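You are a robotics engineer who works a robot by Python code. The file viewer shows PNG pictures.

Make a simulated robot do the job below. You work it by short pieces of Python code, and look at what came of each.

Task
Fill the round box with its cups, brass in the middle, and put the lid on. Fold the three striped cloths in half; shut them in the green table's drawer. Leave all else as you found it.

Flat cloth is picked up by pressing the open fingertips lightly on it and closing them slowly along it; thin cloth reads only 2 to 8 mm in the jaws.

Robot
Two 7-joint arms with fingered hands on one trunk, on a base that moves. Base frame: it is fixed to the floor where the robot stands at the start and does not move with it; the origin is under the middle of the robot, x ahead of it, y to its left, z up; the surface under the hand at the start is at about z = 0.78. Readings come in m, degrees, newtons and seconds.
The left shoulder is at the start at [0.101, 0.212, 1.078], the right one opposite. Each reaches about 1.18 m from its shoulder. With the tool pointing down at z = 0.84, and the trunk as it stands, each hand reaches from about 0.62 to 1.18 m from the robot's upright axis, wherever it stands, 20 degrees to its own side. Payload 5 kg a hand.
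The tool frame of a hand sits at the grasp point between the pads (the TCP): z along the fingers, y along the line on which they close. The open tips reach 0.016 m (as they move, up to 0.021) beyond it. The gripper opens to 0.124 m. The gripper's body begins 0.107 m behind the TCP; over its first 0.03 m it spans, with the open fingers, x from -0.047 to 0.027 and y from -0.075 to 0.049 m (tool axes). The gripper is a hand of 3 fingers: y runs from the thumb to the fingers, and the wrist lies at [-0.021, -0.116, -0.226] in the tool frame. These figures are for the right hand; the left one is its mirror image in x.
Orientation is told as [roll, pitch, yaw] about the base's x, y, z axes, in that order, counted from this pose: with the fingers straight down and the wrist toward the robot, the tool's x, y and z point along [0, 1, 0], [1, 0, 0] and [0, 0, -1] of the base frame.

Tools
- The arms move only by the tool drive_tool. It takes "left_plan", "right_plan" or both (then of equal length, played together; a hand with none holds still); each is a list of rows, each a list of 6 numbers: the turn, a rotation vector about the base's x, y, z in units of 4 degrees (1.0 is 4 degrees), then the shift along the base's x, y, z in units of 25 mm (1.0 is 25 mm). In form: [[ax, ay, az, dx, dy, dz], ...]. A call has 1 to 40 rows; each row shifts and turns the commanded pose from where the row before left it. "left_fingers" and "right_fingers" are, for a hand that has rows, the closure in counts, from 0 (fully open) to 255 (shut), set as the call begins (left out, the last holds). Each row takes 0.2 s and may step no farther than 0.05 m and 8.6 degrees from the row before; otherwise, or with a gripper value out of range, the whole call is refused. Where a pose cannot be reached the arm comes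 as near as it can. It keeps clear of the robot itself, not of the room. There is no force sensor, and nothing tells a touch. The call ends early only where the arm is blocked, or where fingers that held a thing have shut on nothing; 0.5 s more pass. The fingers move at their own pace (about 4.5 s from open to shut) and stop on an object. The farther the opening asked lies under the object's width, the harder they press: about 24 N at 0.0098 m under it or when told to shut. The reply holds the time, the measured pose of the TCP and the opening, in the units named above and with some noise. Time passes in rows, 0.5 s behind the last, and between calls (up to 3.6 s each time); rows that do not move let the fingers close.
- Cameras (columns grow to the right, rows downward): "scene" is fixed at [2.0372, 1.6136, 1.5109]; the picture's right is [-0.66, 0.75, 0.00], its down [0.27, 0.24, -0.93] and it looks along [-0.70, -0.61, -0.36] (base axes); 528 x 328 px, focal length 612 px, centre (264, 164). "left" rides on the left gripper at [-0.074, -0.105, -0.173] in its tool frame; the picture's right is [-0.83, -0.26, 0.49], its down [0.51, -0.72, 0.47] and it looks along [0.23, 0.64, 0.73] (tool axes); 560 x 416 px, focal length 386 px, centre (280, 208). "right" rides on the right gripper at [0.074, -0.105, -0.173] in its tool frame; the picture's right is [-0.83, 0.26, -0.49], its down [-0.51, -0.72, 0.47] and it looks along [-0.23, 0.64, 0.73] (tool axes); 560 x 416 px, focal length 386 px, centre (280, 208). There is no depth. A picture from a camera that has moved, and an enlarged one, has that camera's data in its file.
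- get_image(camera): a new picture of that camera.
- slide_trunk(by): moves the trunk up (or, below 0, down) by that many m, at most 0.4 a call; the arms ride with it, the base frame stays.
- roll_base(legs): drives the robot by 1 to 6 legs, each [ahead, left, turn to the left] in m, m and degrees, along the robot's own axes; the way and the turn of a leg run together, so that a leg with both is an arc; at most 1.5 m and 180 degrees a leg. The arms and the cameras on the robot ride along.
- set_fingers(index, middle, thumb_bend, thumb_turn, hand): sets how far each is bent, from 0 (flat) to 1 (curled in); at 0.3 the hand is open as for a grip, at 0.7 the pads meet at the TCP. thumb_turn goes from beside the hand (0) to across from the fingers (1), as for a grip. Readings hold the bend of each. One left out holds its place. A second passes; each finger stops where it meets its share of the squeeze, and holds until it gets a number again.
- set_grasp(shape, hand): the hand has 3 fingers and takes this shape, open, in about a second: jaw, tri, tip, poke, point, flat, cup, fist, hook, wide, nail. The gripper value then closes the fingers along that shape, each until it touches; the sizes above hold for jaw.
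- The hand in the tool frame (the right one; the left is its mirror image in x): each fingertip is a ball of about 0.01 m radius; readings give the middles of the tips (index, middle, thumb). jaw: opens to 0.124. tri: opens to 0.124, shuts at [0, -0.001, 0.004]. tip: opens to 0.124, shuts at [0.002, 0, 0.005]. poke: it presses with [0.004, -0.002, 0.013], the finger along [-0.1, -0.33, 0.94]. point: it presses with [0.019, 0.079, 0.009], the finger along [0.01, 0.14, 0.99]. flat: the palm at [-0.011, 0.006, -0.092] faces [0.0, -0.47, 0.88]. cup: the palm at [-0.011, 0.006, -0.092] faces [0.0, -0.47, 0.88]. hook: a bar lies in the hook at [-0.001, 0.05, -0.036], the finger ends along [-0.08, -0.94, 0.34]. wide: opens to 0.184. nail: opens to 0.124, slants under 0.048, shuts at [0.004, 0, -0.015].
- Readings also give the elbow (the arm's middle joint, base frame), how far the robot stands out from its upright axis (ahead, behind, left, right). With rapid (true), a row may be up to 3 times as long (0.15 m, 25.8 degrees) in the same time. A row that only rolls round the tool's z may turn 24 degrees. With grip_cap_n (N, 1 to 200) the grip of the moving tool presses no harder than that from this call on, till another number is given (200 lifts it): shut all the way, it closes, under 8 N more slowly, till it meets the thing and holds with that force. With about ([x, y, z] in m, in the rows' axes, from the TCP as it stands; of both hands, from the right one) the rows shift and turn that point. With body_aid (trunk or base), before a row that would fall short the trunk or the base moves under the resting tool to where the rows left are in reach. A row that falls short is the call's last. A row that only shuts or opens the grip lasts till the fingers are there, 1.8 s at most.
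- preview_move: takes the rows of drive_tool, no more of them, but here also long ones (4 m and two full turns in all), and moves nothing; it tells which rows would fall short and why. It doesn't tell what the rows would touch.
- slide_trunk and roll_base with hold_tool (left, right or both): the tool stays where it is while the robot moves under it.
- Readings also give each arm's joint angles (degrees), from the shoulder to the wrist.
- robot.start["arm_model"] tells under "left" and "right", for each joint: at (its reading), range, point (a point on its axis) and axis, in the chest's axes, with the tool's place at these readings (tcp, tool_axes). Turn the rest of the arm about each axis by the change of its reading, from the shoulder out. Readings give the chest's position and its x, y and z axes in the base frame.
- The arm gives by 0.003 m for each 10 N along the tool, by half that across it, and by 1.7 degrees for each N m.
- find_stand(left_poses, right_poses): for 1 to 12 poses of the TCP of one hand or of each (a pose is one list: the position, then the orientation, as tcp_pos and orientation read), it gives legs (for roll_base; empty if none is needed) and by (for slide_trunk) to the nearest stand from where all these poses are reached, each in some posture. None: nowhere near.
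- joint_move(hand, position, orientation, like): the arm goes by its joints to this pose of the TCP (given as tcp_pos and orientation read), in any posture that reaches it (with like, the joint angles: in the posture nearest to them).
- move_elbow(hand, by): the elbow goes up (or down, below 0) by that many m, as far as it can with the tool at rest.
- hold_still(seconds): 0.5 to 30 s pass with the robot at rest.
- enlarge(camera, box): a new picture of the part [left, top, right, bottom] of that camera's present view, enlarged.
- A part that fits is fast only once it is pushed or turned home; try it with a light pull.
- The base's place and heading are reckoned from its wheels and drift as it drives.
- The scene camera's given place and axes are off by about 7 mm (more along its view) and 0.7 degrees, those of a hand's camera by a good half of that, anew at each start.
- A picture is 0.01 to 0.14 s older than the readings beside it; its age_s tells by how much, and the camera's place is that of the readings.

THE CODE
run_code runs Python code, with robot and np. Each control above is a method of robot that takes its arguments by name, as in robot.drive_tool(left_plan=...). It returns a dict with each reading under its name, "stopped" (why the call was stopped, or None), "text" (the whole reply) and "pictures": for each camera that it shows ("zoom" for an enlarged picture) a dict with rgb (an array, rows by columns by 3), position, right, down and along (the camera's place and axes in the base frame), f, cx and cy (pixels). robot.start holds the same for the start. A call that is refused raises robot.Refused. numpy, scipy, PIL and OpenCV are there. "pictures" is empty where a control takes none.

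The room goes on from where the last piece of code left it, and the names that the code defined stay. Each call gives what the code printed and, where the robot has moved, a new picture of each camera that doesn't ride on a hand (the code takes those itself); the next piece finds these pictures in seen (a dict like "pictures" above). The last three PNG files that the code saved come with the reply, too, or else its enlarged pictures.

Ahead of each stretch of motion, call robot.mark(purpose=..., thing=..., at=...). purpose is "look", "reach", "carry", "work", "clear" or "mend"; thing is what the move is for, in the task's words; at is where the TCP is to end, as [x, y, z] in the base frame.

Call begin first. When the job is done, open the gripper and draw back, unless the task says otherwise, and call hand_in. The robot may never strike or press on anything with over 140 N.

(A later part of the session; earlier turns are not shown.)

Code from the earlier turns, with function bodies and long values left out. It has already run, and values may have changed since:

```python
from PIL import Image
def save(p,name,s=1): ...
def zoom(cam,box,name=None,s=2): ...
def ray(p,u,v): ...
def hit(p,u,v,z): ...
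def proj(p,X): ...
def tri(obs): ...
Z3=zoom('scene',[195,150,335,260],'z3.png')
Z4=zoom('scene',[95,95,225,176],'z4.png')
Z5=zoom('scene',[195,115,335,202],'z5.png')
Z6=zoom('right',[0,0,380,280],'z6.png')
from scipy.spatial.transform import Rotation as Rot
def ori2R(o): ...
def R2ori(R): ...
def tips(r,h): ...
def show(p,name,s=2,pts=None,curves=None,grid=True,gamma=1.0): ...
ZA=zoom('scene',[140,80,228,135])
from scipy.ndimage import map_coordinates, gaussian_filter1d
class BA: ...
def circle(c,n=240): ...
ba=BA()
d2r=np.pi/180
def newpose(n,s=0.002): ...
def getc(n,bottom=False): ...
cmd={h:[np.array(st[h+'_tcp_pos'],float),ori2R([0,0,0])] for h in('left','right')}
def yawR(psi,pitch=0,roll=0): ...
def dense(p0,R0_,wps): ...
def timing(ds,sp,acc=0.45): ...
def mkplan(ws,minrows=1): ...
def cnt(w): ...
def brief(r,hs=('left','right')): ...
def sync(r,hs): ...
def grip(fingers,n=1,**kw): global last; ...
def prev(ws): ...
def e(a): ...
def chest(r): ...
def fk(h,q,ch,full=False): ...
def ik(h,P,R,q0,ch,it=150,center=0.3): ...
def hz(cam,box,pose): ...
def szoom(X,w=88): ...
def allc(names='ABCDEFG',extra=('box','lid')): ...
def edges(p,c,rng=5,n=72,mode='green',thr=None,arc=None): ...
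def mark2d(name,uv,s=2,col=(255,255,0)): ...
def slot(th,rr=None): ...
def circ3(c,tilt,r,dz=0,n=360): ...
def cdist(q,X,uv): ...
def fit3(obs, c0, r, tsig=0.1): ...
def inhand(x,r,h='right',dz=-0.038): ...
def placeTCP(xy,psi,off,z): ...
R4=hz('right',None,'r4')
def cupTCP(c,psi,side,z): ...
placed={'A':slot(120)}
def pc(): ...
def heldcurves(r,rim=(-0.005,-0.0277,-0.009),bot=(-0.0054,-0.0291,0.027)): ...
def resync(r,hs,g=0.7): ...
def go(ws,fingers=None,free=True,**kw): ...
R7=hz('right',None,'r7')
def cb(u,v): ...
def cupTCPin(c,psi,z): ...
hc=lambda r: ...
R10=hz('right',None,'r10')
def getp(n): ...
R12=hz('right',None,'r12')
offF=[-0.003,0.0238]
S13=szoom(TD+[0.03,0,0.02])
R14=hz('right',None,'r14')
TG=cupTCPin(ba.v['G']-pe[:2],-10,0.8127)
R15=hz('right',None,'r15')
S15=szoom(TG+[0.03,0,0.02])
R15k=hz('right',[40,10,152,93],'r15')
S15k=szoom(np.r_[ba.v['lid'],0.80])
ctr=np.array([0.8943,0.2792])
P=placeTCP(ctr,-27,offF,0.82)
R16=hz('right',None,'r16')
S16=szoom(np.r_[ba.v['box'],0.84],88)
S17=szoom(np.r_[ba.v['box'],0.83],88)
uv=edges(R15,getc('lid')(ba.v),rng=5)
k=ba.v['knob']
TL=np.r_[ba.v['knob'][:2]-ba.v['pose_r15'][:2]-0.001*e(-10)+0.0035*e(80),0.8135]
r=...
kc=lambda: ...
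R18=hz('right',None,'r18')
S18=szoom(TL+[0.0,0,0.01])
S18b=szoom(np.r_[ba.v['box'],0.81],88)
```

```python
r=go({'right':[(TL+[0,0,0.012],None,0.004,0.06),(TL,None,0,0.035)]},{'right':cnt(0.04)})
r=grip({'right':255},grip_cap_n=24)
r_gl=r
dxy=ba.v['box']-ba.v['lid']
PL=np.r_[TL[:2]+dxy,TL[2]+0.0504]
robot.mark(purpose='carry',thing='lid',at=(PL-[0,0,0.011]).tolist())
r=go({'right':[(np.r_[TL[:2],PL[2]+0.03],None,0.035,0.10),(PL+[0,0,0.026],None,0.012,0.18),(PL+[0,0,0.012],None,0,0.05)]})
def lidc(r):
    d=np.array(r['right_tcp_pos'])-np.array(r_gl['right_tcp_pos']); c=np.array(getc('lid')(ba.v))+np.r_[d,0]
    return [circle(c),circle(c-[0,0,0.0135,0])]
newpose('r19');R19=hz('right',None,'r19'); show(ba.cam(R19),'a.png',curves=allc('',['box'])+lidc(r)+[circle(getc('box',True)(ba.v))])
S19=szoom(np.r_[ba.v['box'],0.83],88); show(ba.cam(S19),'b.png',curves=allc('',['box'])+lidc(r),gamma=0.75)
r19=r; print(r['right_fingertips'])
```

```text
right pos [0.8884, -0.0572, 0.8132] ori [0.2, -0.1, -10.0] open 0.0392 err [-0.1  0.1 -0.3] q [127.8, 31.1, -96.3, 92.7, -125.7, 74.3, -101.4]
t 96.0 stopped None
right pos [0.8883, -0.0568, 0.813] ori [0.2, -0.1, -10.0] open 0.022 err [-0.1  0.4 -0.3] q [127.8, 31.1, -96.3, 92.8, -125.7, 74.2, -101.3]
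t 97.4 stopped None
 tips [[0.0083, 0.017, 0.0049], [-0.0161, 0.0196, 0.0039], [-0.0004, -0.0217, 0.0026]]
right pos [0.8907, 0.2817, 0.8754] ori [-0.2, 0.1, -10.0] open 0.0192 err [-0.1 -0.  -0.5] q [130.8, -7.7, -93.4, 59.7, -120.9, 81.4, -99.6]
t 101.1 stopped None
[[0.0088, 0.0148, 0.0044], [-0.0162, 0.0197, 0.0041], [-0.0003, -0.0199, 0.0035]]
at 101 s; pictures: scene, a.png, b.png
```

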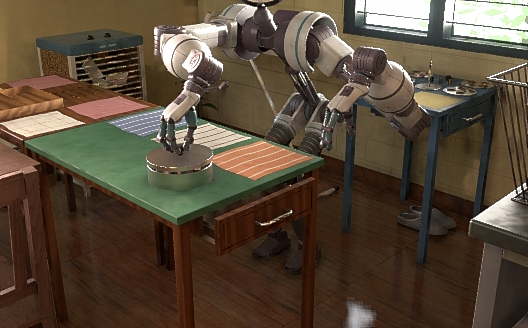

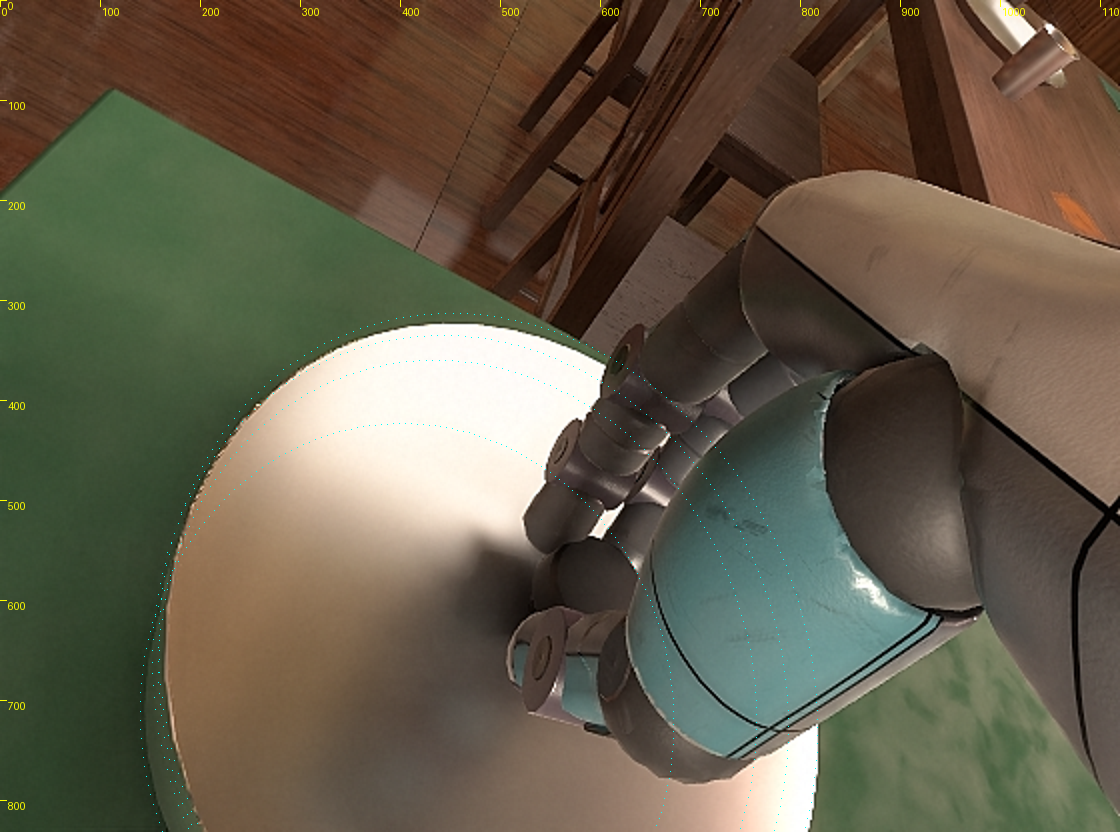

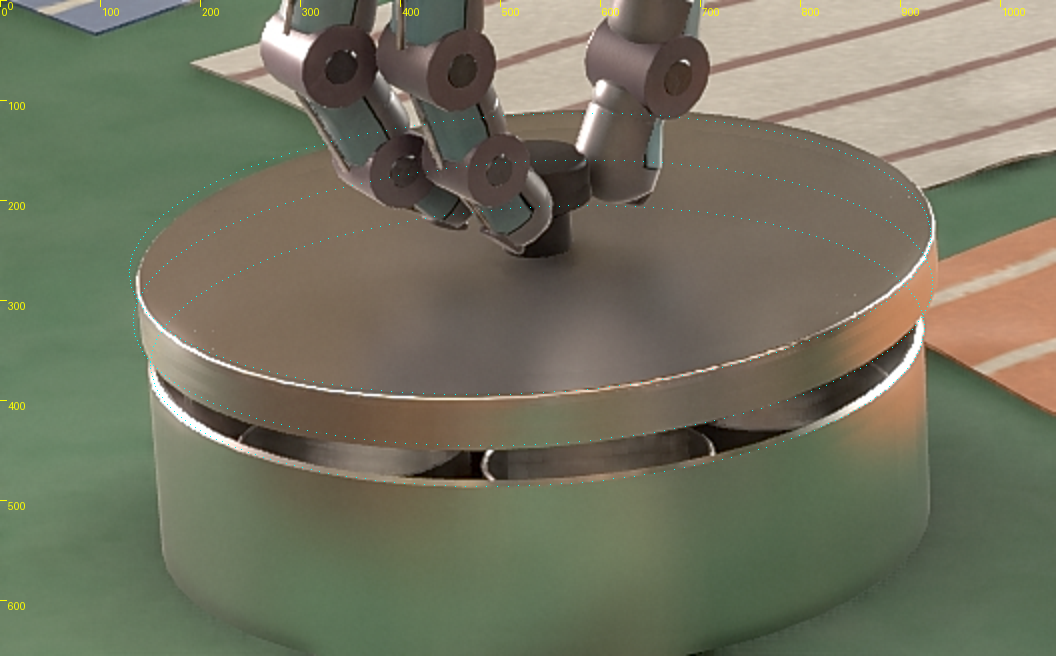

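```python
for R_,pn in ((R12,'r12'),(R14,'r14'),(R16,'r16'),(R4,'r4')):
    uv=edges(R_,getc('box')(ba.v),rng=5); ba.circ('auto_box'+pn,getc('box'),R_,uv,sig=0.5*np.sqrt(len(uv)/6))
uv=edges(R18,getc('lid')(ba.v),rng=5); ba.circ('auto_lid18',getc('lid'),R18,uv,sig=0.5*np.sqrt(len(uv)/6))
for S_ in (S18b,):
    for n in ('box',):
        uv=edges(S_,getc(n)(ba.v),rng=3); print(len(uv)); ba.circ('autos_'+n,getc(n),S_,uv,sig=0.5*np.sqrt(len(uv)/8))
uv=edges(S18,getc('lid')(ba.v),rng=3); print(len(uv)); ba.circ('autos_lid',getc('lid'),S18,uv,sig=0.5*np.sqrt(len(uv)/8))
ba.add('tFL',[1.08,0.48,0.778])
for p,u,v in ((R14,173,135),(R19,115,89),(R7,315,53),(R4,87,14),(R10,628,294)): ba.pt('tFL',p,u,v,sig=0.8)
ba.obs.append(('r19~',lambda v,C:(v['pose_r19']-0.5*(v['pose_r14']+v['pose_r16']))/np.array([.0007]*3+[.2*d2r]*3)))
ba.solve()
for n in ['zt','box','boxd','lidd','tFL','pose_r4','pose_r12','pose_r14','pose_r16','pose_r18','pose_r19']: print(n,ba.v[n],ba.sd[n])
def edges3(p,X,rng=6,step=4,thr=6):
    q=ba.cam(p); a=np.asarray(p['rgb']).astype(float); uv=proj(q,X); t=np.roll(uv,-1,0)-np.roll(uv,1,0); nn=np.stack([t[:,1],-t[:,0]],1); nn/=np.linalg.norm(nn,axis=1)[:,None]
    if np.mean(np.sum(nn*(uv-uv.mean(0)),1))<0: nn=-nn
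    s_=np.arange(-rng-2,rng+2.01,0.25); out=[]; G=(a[...,1]-a[...,0])/(a[...,1]+a[...,0]+20)
    for i in range(0,len(X),step):
        P=uv[i]+s_[:,None]*nn[i]
        if P.min()<1 or P[:,0].max()>a.shape[1]-1 or P[:,1].max()>a.shape[0]-1: continue
        g=map_coordinates(G,[P[:,1]-.5,P[:,0]-.5],order=1)
        if g[-4:].mean()<0.03 or g[:12].min()>0: continue
        d=-gaussian_filter1d(map_coordinates(a[...,0],[P[:,1]-.5,P[:,0]-.5],order=1),2,order=1)*4
        k=8+np.argmax(d[8:-8])
        if d[k]>thr and 8<k<len(d)-9: out.append(P[k])
    return np.array(out).reshape(-1,2)
def fitlid(Rp,Sp,c0,t0=(0,0),extra=(),rng=7):
    x=np.r_[c0,t0]; rl=ba.v['lidd'][1]
    for rg in (rng,3):
        X=circ3(x[:3],x[3:],rl); u1=edges3(Rp,X,rg); u2=edges3(Sp,X,rg)
        x=fit3([(Rp,u1*2,0,0.5),(Sp,u2*2,0,0.5)]+list(extra),x[:3],rl)
    print(len(u1),len(u2),'top centre',x[:3],'tilt',x[3:]/d2r)
    cs=[circ3(x[:3],x[3:],rl,0,240),circ3(x[:3],x[3:],rl,-0.0135,240)]
    show(ba.cam(Rp),'a.png',curves=cs); mark2d('a.png',u1); show(ba.cam(Sp),'b.png',curves=cs+allc('',['box']),gamma=0.75); mark2d('b.png',u2)
    return x
xl=fitlid(R19,S19,np.r_[ba.v['box'],0.854],extra=[(S19,[(190,348),(300,386),(450,399),(600,388),(750,355),(880,297)],0,0.7)])
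```

```text
32
54
zt [0.7783] [0.0009]
box [0.8919 0.2782] [0.0007 0.0008]
boxd [0.0502 0.0991] [0.0005 0.0002]
lidd [0.0135 0.1021] [0.0005 0.0002]
tFL [1.0859 0.4791 0.7783] [0.0032 0.0018 0.0028]
pose_r4 [ 0.0003  0.0004 -0.      0.0009  0.0005 -0.0011] [0.0009 0.0008 0.0009 0.0026 0.0027 0.0031]
pose_r12 [-0.0001 -0.0006 -0.0007 -0.0002 -0.0003 -0.0001] [0.0011 0.001  0.0009 0.0032 0.0031 0.0035]
pose_r14 [-0.0004  0.0002  0.0001  0.0003 -0.0008  0.0023] [0.0009 0.0008 0.0009 0.0027 0.0028 0.0026]
pose_r16 [-0.0003 -0.      0.0005  0.0009  0.0008  0.0001] [0.0009 0.0008 0.0008 0.003  0.0029 0.0032]
pose_r18 [ 0.0005  0.0009  0.0012  0.     -0.0001  0.0004] [0.0011 0.001  0.001  0.0032 0.003  0.0034]
pose_r19 [-0.0004  0.0004  0.0003  0.0014  0.0003  0.002 ] [0.0009 0.0009 0.0009 0.0024 0.0022 0.0024]
rms 1.18
rms 0.98
39 23 top centre [0.8892 0.2768 0.8534] tilt [0.9982 1.321 ]
at 101 s; pictures: a.png, b.png
```

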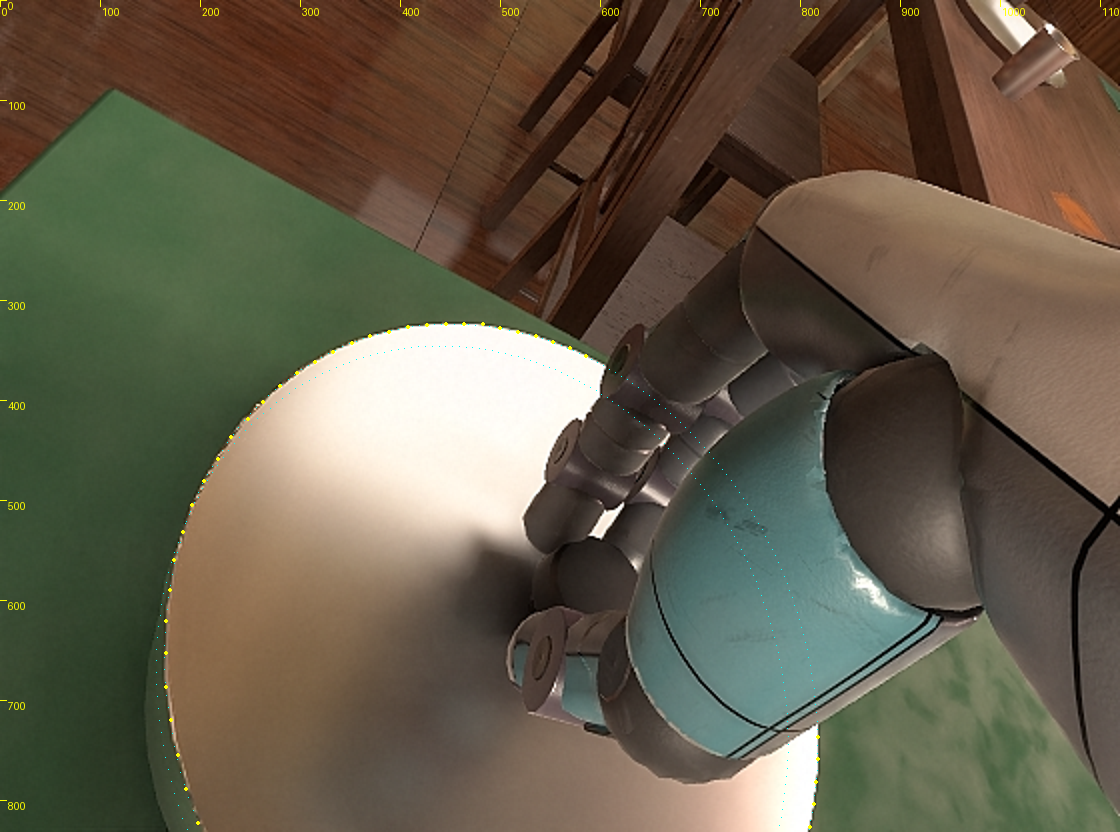

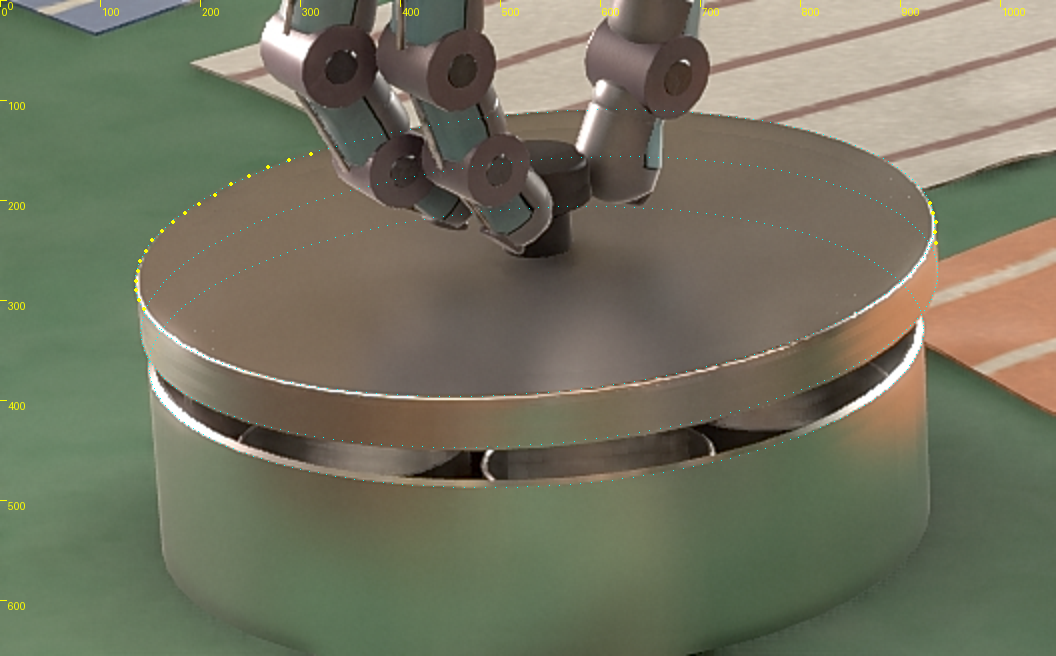

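```python
def lidmove(x,r,ztop):
    dR=Rot.from_rotvec([-x[3],-x[4],0]).as_matrix(); rel=np.array(r['right_tcp_pos'])-x[:3]
    d=np.r_[ba.v['box'],ztop]+dR@rel-np.array(r['right_tcp_pos'])
    return cmd['right'][0]+d,dR@cmd['right'][1]
Pn,Rn=lidmove(xl,r19,0.845); print(Pn,R2ori(Rn))
r=go({'right':[(Pn+[0,0,0.003],Rn,0.002,0.025),(Pn,None,0,0.02)]},free=False)
newpose('r20'); ba.v['pose_r20']=ba.v['pose_r19'].copy()
R20=hz('right',None,'r20'); S20=szoom(np.r_[ba.v['box'],0.83],88)
xl=fitlid(R20,S20,np.r_[ba.v['box'],0.845]); r20=r; print(r['right_fingertips'])
```

```text
[0.8929 0.2836 0.8671] [-0.7538 -1.4742 -9.9903]
right pos [0.8934, 0.2833, 0.8677] ori [-0.7, -1.4, -10.0] open 0.0192 err [ 0.5 -0.3  0.6] q [130.5, -8.2, -94.5, 59.6, -122.2, 80.9, -98.8]
t 102.1 stopped None
rms 0.81
rms 0.7
38 23 top centre [0.8924 0.2782 0.8454] tilt [-0.0195  0.0709]
[[0.0088, 0.0148, 0.0044], [-0.0162, 0.0197, 0.0041], [-0.0003, -0.0199, 0.0035]]
at 102 s; pictures: scene, a.png, b.png
```

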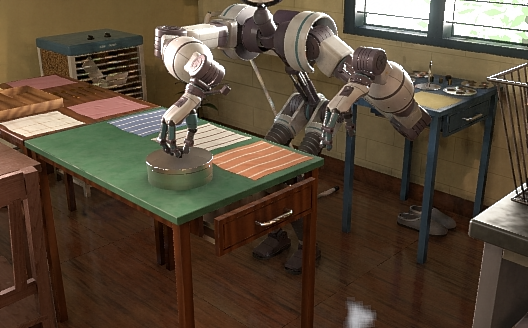

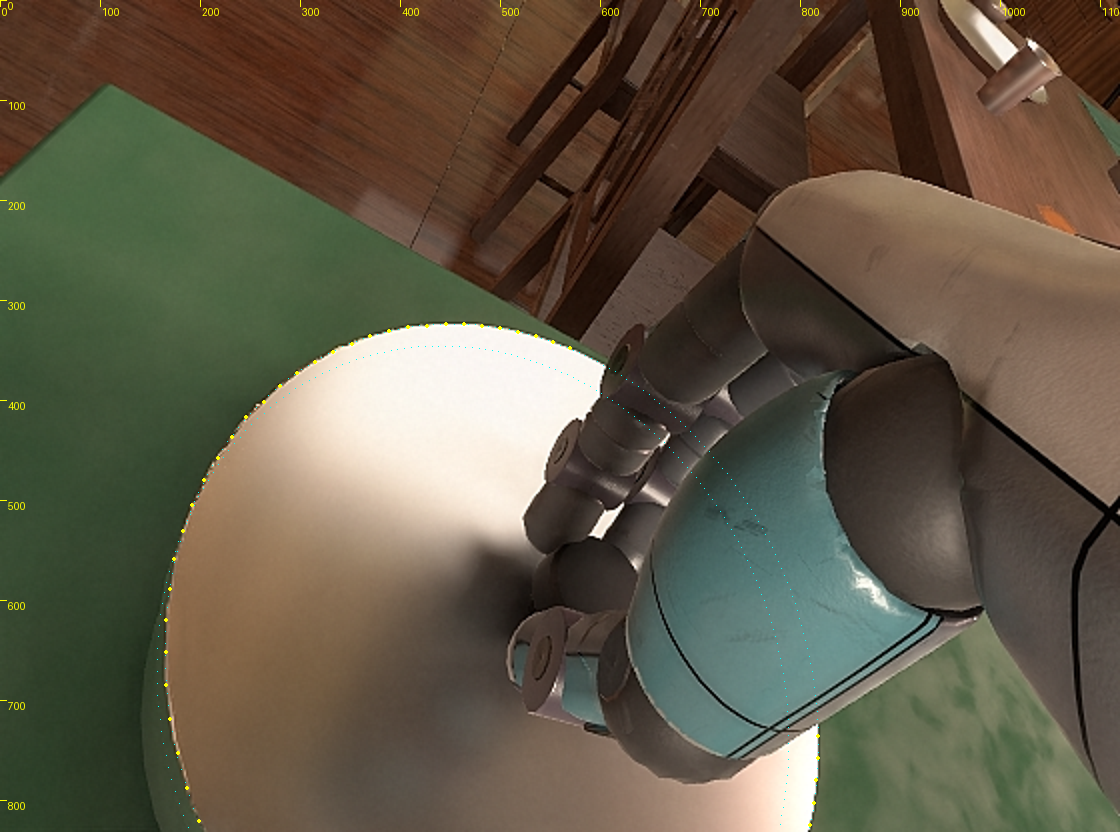

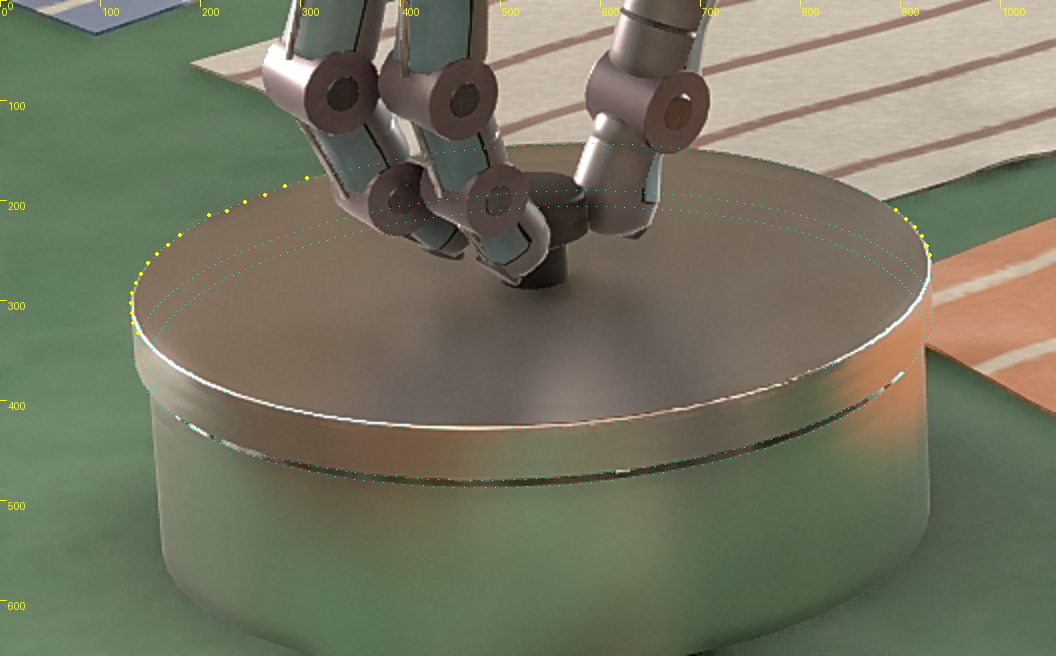

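```python
Ph=cmd['right'][0]+np.array([-0.0004,0,-0.0205])
robot.mark(purpose='work',thing='lid',at=Ph.tolist())
r=go({'right':[(Ph+[0,0,0.008],None,0.001,0.015),(Ph,None,0,0.012)]},free=False,post=1)
R21=hz('right',None,'r20'); S21=szoom(np.r_[ba.v['box'],0.82],88)
xl=fitlid(R21,S21,np.r_[ba.v['box'],0.831]); r21=r; print(r['right_fingertips'])
```

```text
right pos [0.8927, 0.2835, 0.8524] ori [-0.6, -1.5, -10.0] open 0.0196 err [ 0.2 -0.1  5.8] q [129.5, -8.2, -95.2, 59.6, -122.9, 80.1, -98.1]
t 103.9 stopped None
!! right off by [ 0.0002 -0.0001  0.0058] ["right joints allow a turn about the tool's z of: [40.0, -60.0]"]
rms 0.85
rms 0.9
38 26 top centre [0.892  0.2786 0.8309] tilt [ 0.176  -0.0327]
[[0.0088, 0.0148, 0.0044], [-0.0154, 0.0202, 0.0044], [0.001, -0.0192, 0.0027]]
at 104 s; pictures: scene, a.png, b.png
```

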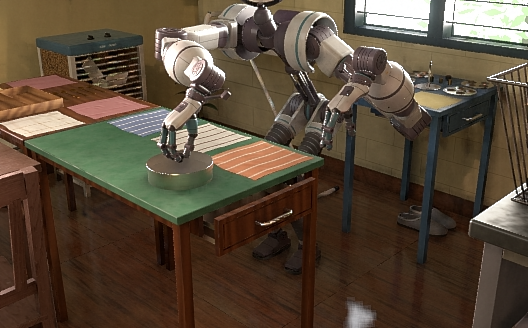

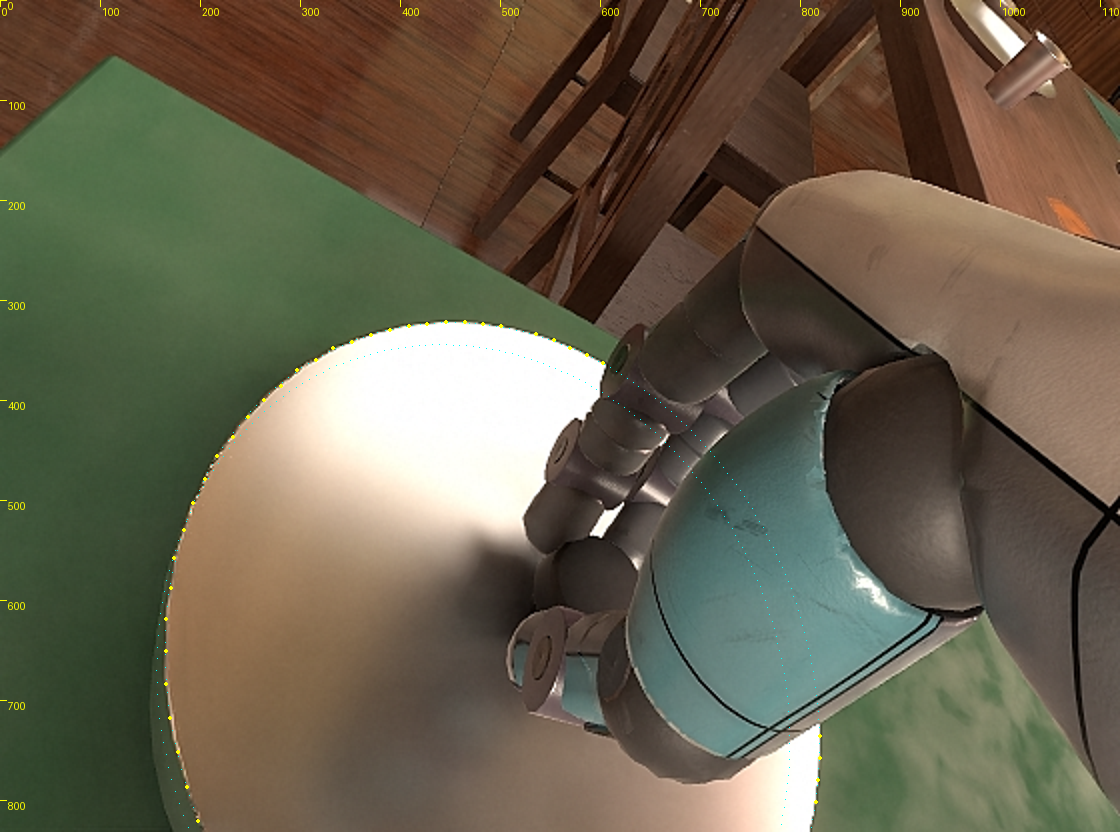

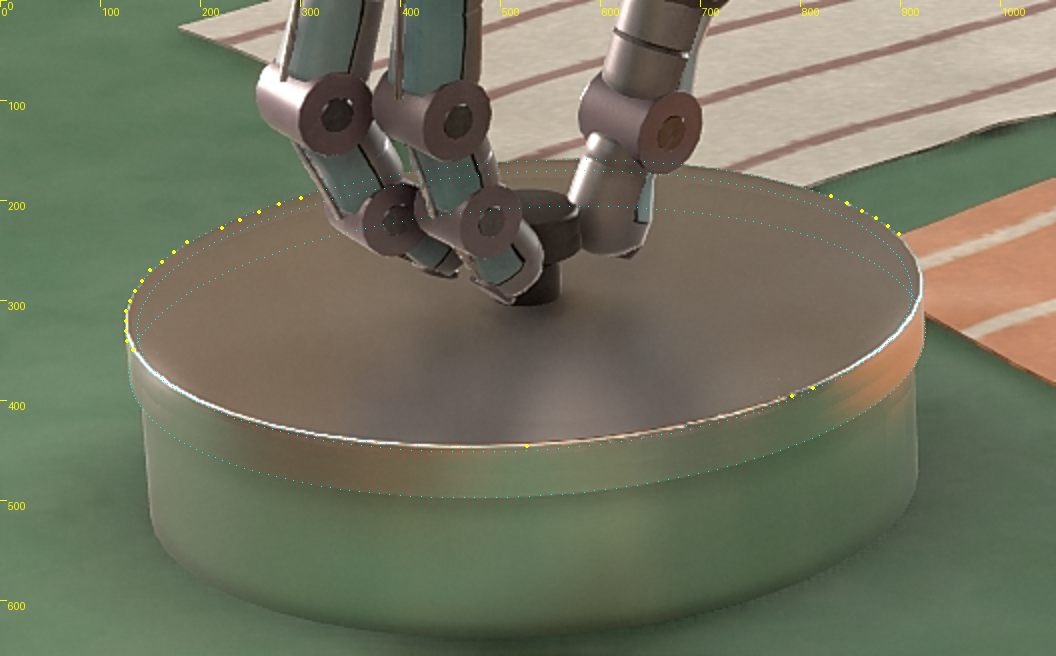

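```python
r=go({'right':[(Ph-[0,0,0.005],None,0,0.012)]},free=False,post=1)
R22=hz('right',None,'r20'); S22=szoom(np.r_[ba.v['box'],0.82],88)
xl=fitlid(R22,S22,np.r_[ba.v['box'],0.831]); print(r['right_fingertips'])
r=go({'right':[(np.r_[Ph[:2],0.8550],None,0,0.015)]},free=False,post=1)
R23=hz('right',None,'r20'); S23=szoom(np.r_[ba.v['box'],0.82],88)
xl=fitlid(R23,S23,np.r_[ba.v['box'],0.832]); print(r['right_fingertips'])
d=np.abs(S23['rgb'].astype(float)-S22['rgb']); Image.fromarray(np.clip(d*5,0,255).astype('uint8')).resize((1056,656)).save('c.png')
```

```text
right pos [0.8927, 0.2835, 0.8515] ori [-0.6, -1.7, -9.9] open 0.0204 err [ 0.2 -0.1  9.9] q [129.4, -8.2, -95.3, 59.6, -123.1, 80.0, -98.0]
t 104.8 stopped None
!! right off by [ 0.0002 -0.0001  0.0099] ["right joints allow a turn about the tool's z of: [40.0, -60.0]"]
rms 0.86
rms 0.93
39 27 top centre [0.8919 0.2785 0.8308] tilt [ 0.2056 -0.0503]
[[0.0088, 0.0148, 0.0044], [-0.0149, 0.0202, 0.0034], [0.001, -0.0192, 0.0027]]
right pos [0.8927, 0.2834, 0.855] ori [-0.7, -1.4, -10.0] open 0.0202 err [ 0.2 -0.2  0. ] q [129.8, -8.2, -95.1, 59.7, -122.6, 80.3, -98.2]
t 106.2 stopped None
rms 2.14
rms 0.91
39 27 top centre [0.8921 0.2786 0.8333] tilt [-0.4384  0.3109]
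[[0.0088, 0.0148, 0.0044], [-0.0149, 0.0202, 0.0034], [0.0019, -0.0202, 0.003]]
at 106 s; pictures: scene, a.png, b.png, c.png
```

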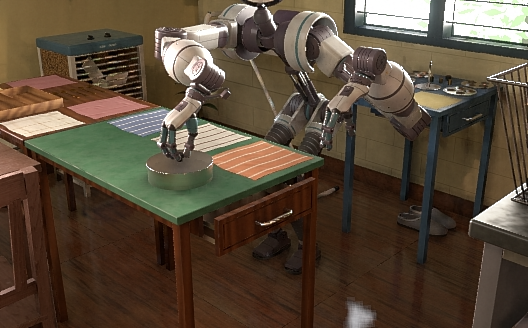

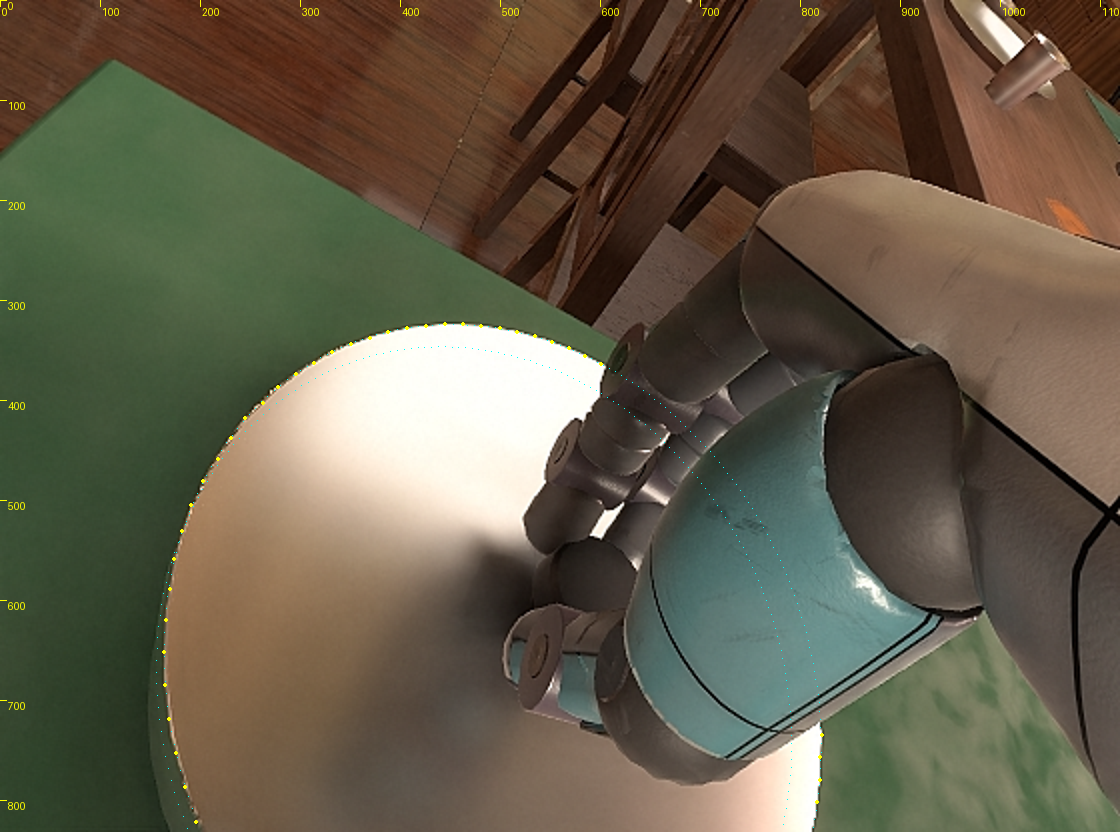

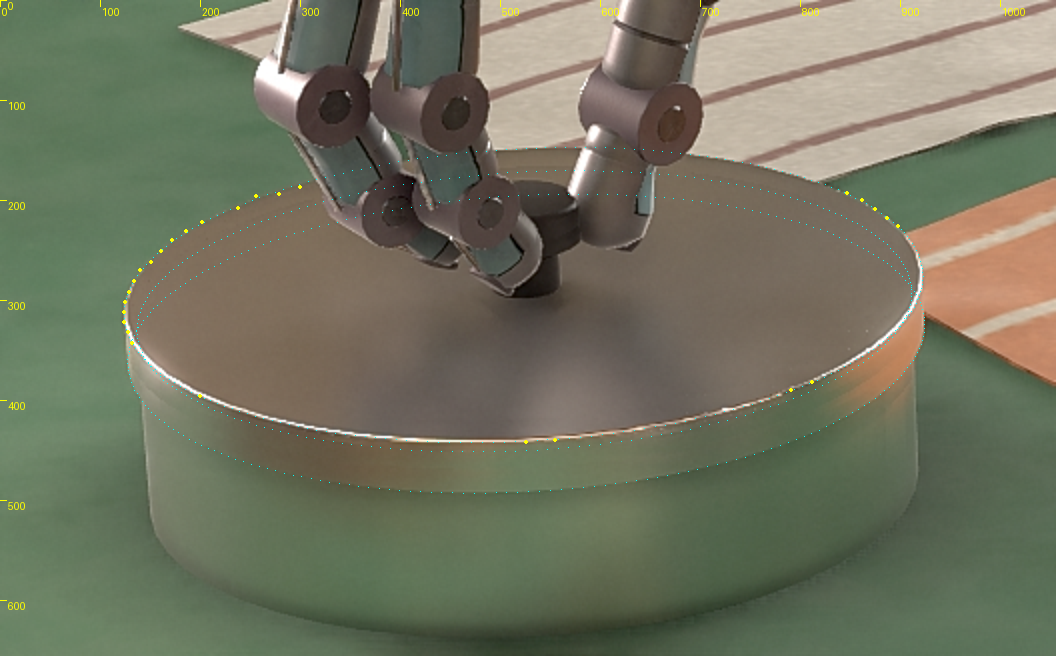

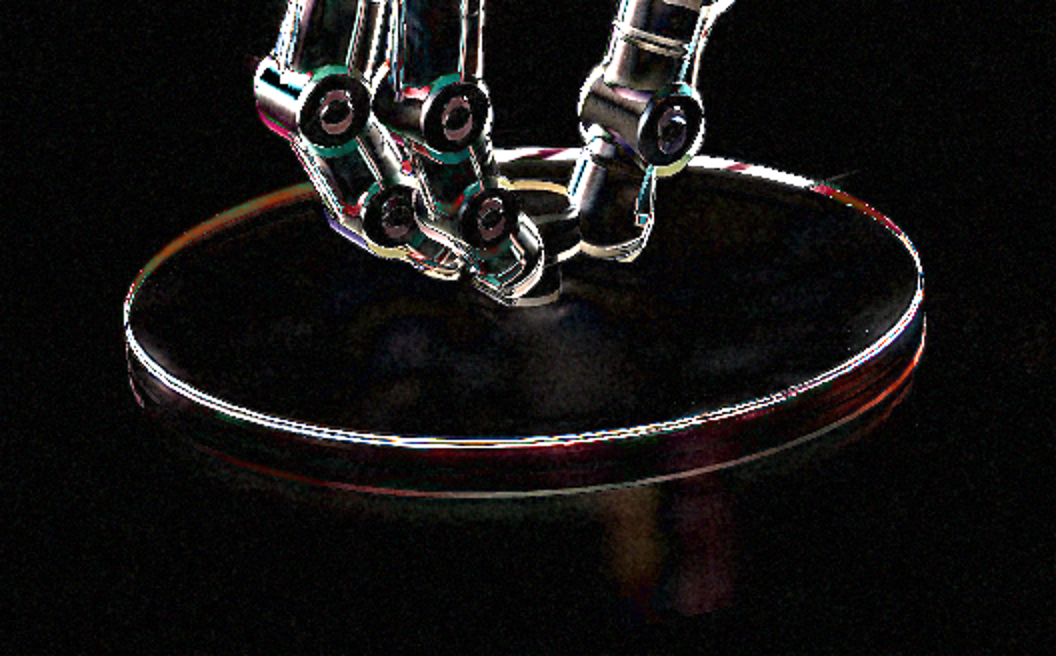

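```python
r=go({'right':[(np.r_[Ph[:2],0.851],None,0.001,0.015),(np.r_[Ph[:2],0.8365],None,0,0.018)]},free=False,post=1)
R24=hz('right',None,'r20'); S24=szoom(np.r_[ba.v['box'],0.82],88)
xl=fitlid(R24,S24,np.r_[ba.v['box'],0.831]); print(r['right_fingertips'])
d=np.abs(S24['rgb'].astype(float)-S22['rgb']); Image.fromarray(np.clip(d*5,0,255).astype('uint8')).resize((1056,656)).save('c.png')
r=go({'right':[(np.r_[Ph[:2],0.850],None,0,0.025)]},free=False)
```

```text
right pos [0.8924, 0.2844, 0.8505] ori [-0.5, -1.8, -9.9] open 0.0204 err [-0.1  0.8 14. ] q [127.2, -8.2, -92.0, 59.5, -126.7, 81.6, -99.1]
t 107.7 stopped None
!! right off by [-0.0001  0.0008  0.014 ] ["right joints allow a turn about the tool's z of: [40.0, -60.0]"]
rms 1.51
rms 1.1
39 25 top centre [0.8916 0.2784 0.8308] tilt [0.047  0.0457]
[[0.008, 0.0152, 0.0048], [-0.016, 0.0195, 0.0039], [0.0018, -0.02, 0.0029]]
right pos [0.8923, 0.2841, 0.8517] ori [-0.7, -1.4, -10.0] open 0.0198 err [-0.2  0.5  1.7] q [127.5, -8.2, -91.9, 59.6, -126.2, 81.9, -99.3]
t 108.5 stopped None
at 109 s; pictures: scene, a.png, b.png, c.png
```

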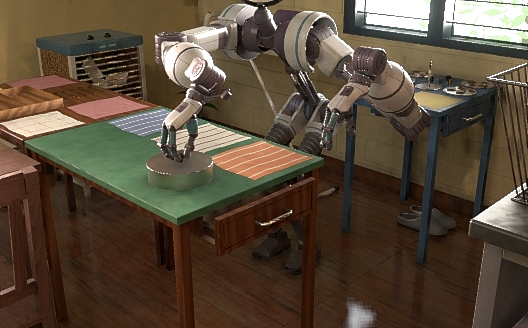

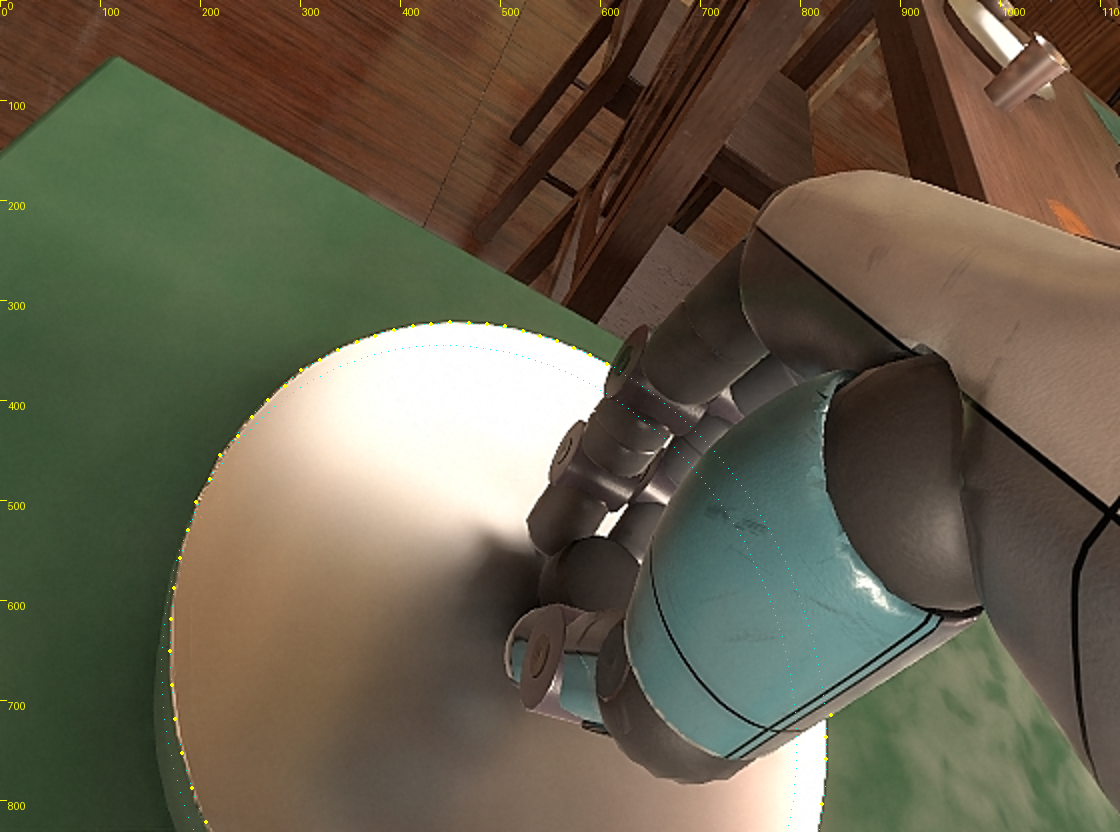

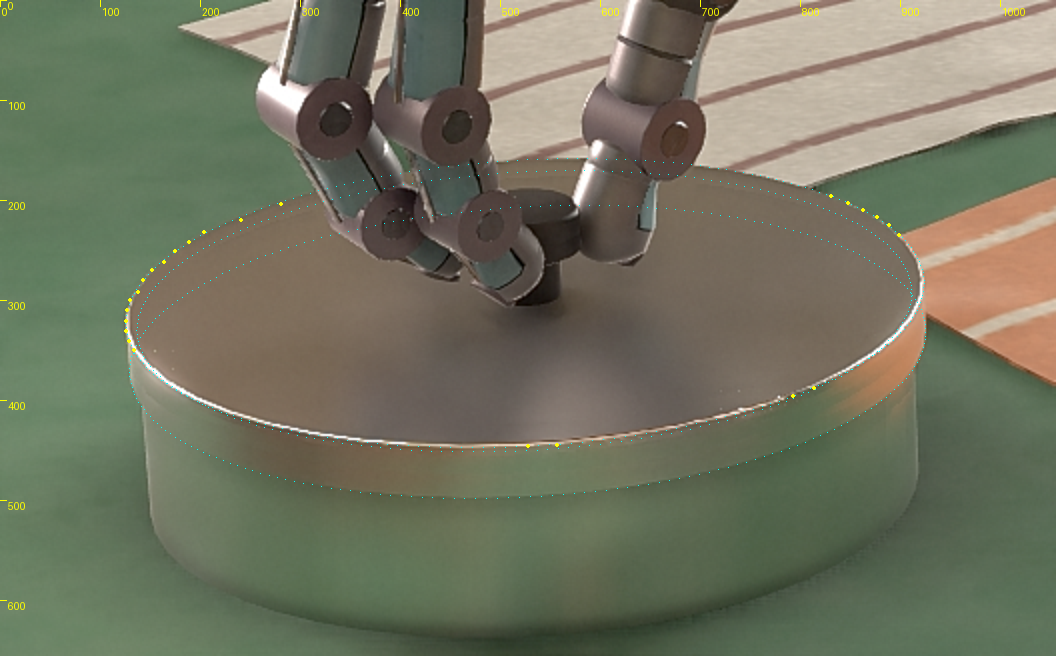

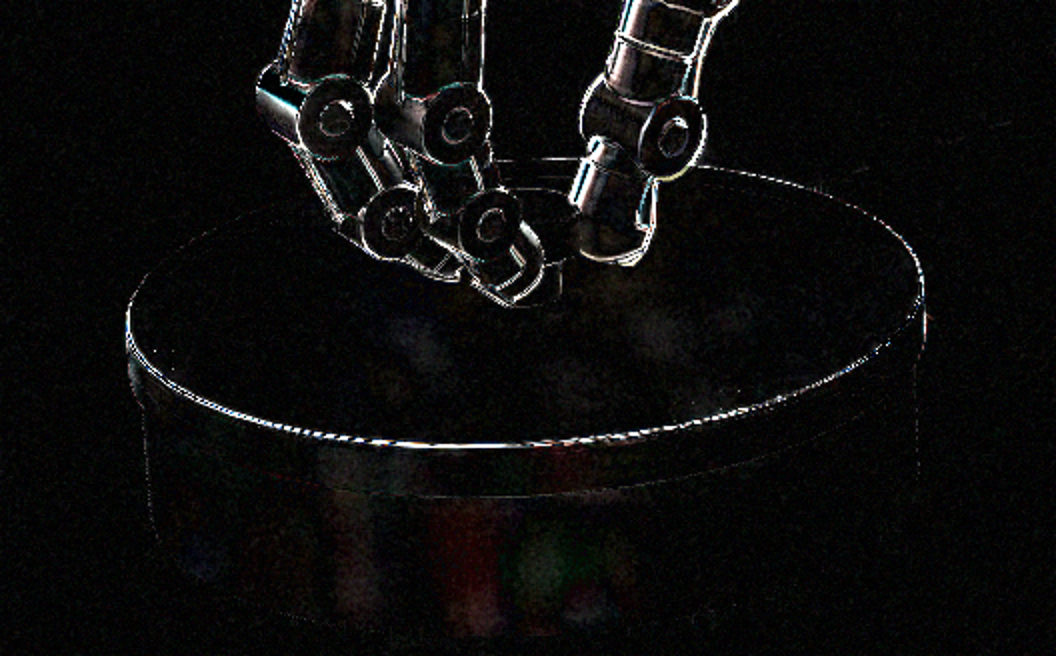

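```python
zt=ba.v['zt'][0]
def H(p,u,v,z,sc=2): return hit(ba.cam(p),u/sc,v/sc,z)
for n,p,u,v in [('or FL',Z5,456,491),('or NL',Z5,900,324),('or NR',Z5,504,192),('or FR',Z6,244,664),('cr FL',Z6,413,747),('cr NL',Z5,434,173),('cr NR',Z5,104,62),('cr FR',Z4,454,357),('bl FL',Z4,388,338),('bl FL',R15,146,660),('bl NL',Z4,858,212),('bl FR',S15,465,340)]:
    print(n,H(p,u,v,zt+0.002))
for n,p,u,v in [('tab NL',Z5,970,328),('tab FL',Z3,5,405),('tab NR',ZA,320,338),('tab FR',S13,105,432)]: print(n,H(p,u,v,zt))
for n in ('d_of','d_if','d_on','d_in','h_f','h_n'): print(n,ba.v[n])
Y1=hz('scene',[90,95,230,182],None); show(ba.cam(Y1),'a.png',gamma=0.8)
Y2=hz('scene',[220,60,528,328],None); show(ba.cam(Y2),'b.png',gamma=0.55,s=2.5)
Y3=hz('scene',[120,160,360,328],None); show(ba.cam(Y3),'c.png',gamma=0.5)
```

```text
or FL [0.7602 0.4719 0.7803]
or NL [0.4905 0.4969 0.7803]
or NR [0.4708 0.2467 0.7803]
or FR [0.7396 0.2206 0.7803]
cr FL [0.7407 0.1757 0.7803]
cr NL [0.4718 0.2025 0.7803]
cr NR [ 0.4513 -0.0467  0.7803]
cr FR [ 0.7212 -0.0726  0.7803]
bl FL [ 0.7237 -0.1162  0.7803]
bl FL [ 0.7212 -0.1186  0.7803]
bl NL [ 0.4532 -0.0902  0.7803]
bl FR [ 0.7058 -0.3623  0.7803]
tab NL [0.4702 0.5206 0.7783]
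tab FL [1.0865 0.4803 0.7783]
tab NR [ 0.4173 -0.3378  0.7783]
tab FR [ 1.03   -0.4098  0.7783]
d_of [0.9888 0.5378 0.7515]
d_if [0.9887 0.5204 0.752 ]
d_on [0.5712 0.5617 0.7488]
d_in [0.5706 0.5456 0.7498]
h_f [0.8411 0.5763 0.6941]
h_n [0.7255 0.5824 0.6965]
at 109 s; pictures: a.png, b.png, c.png
```

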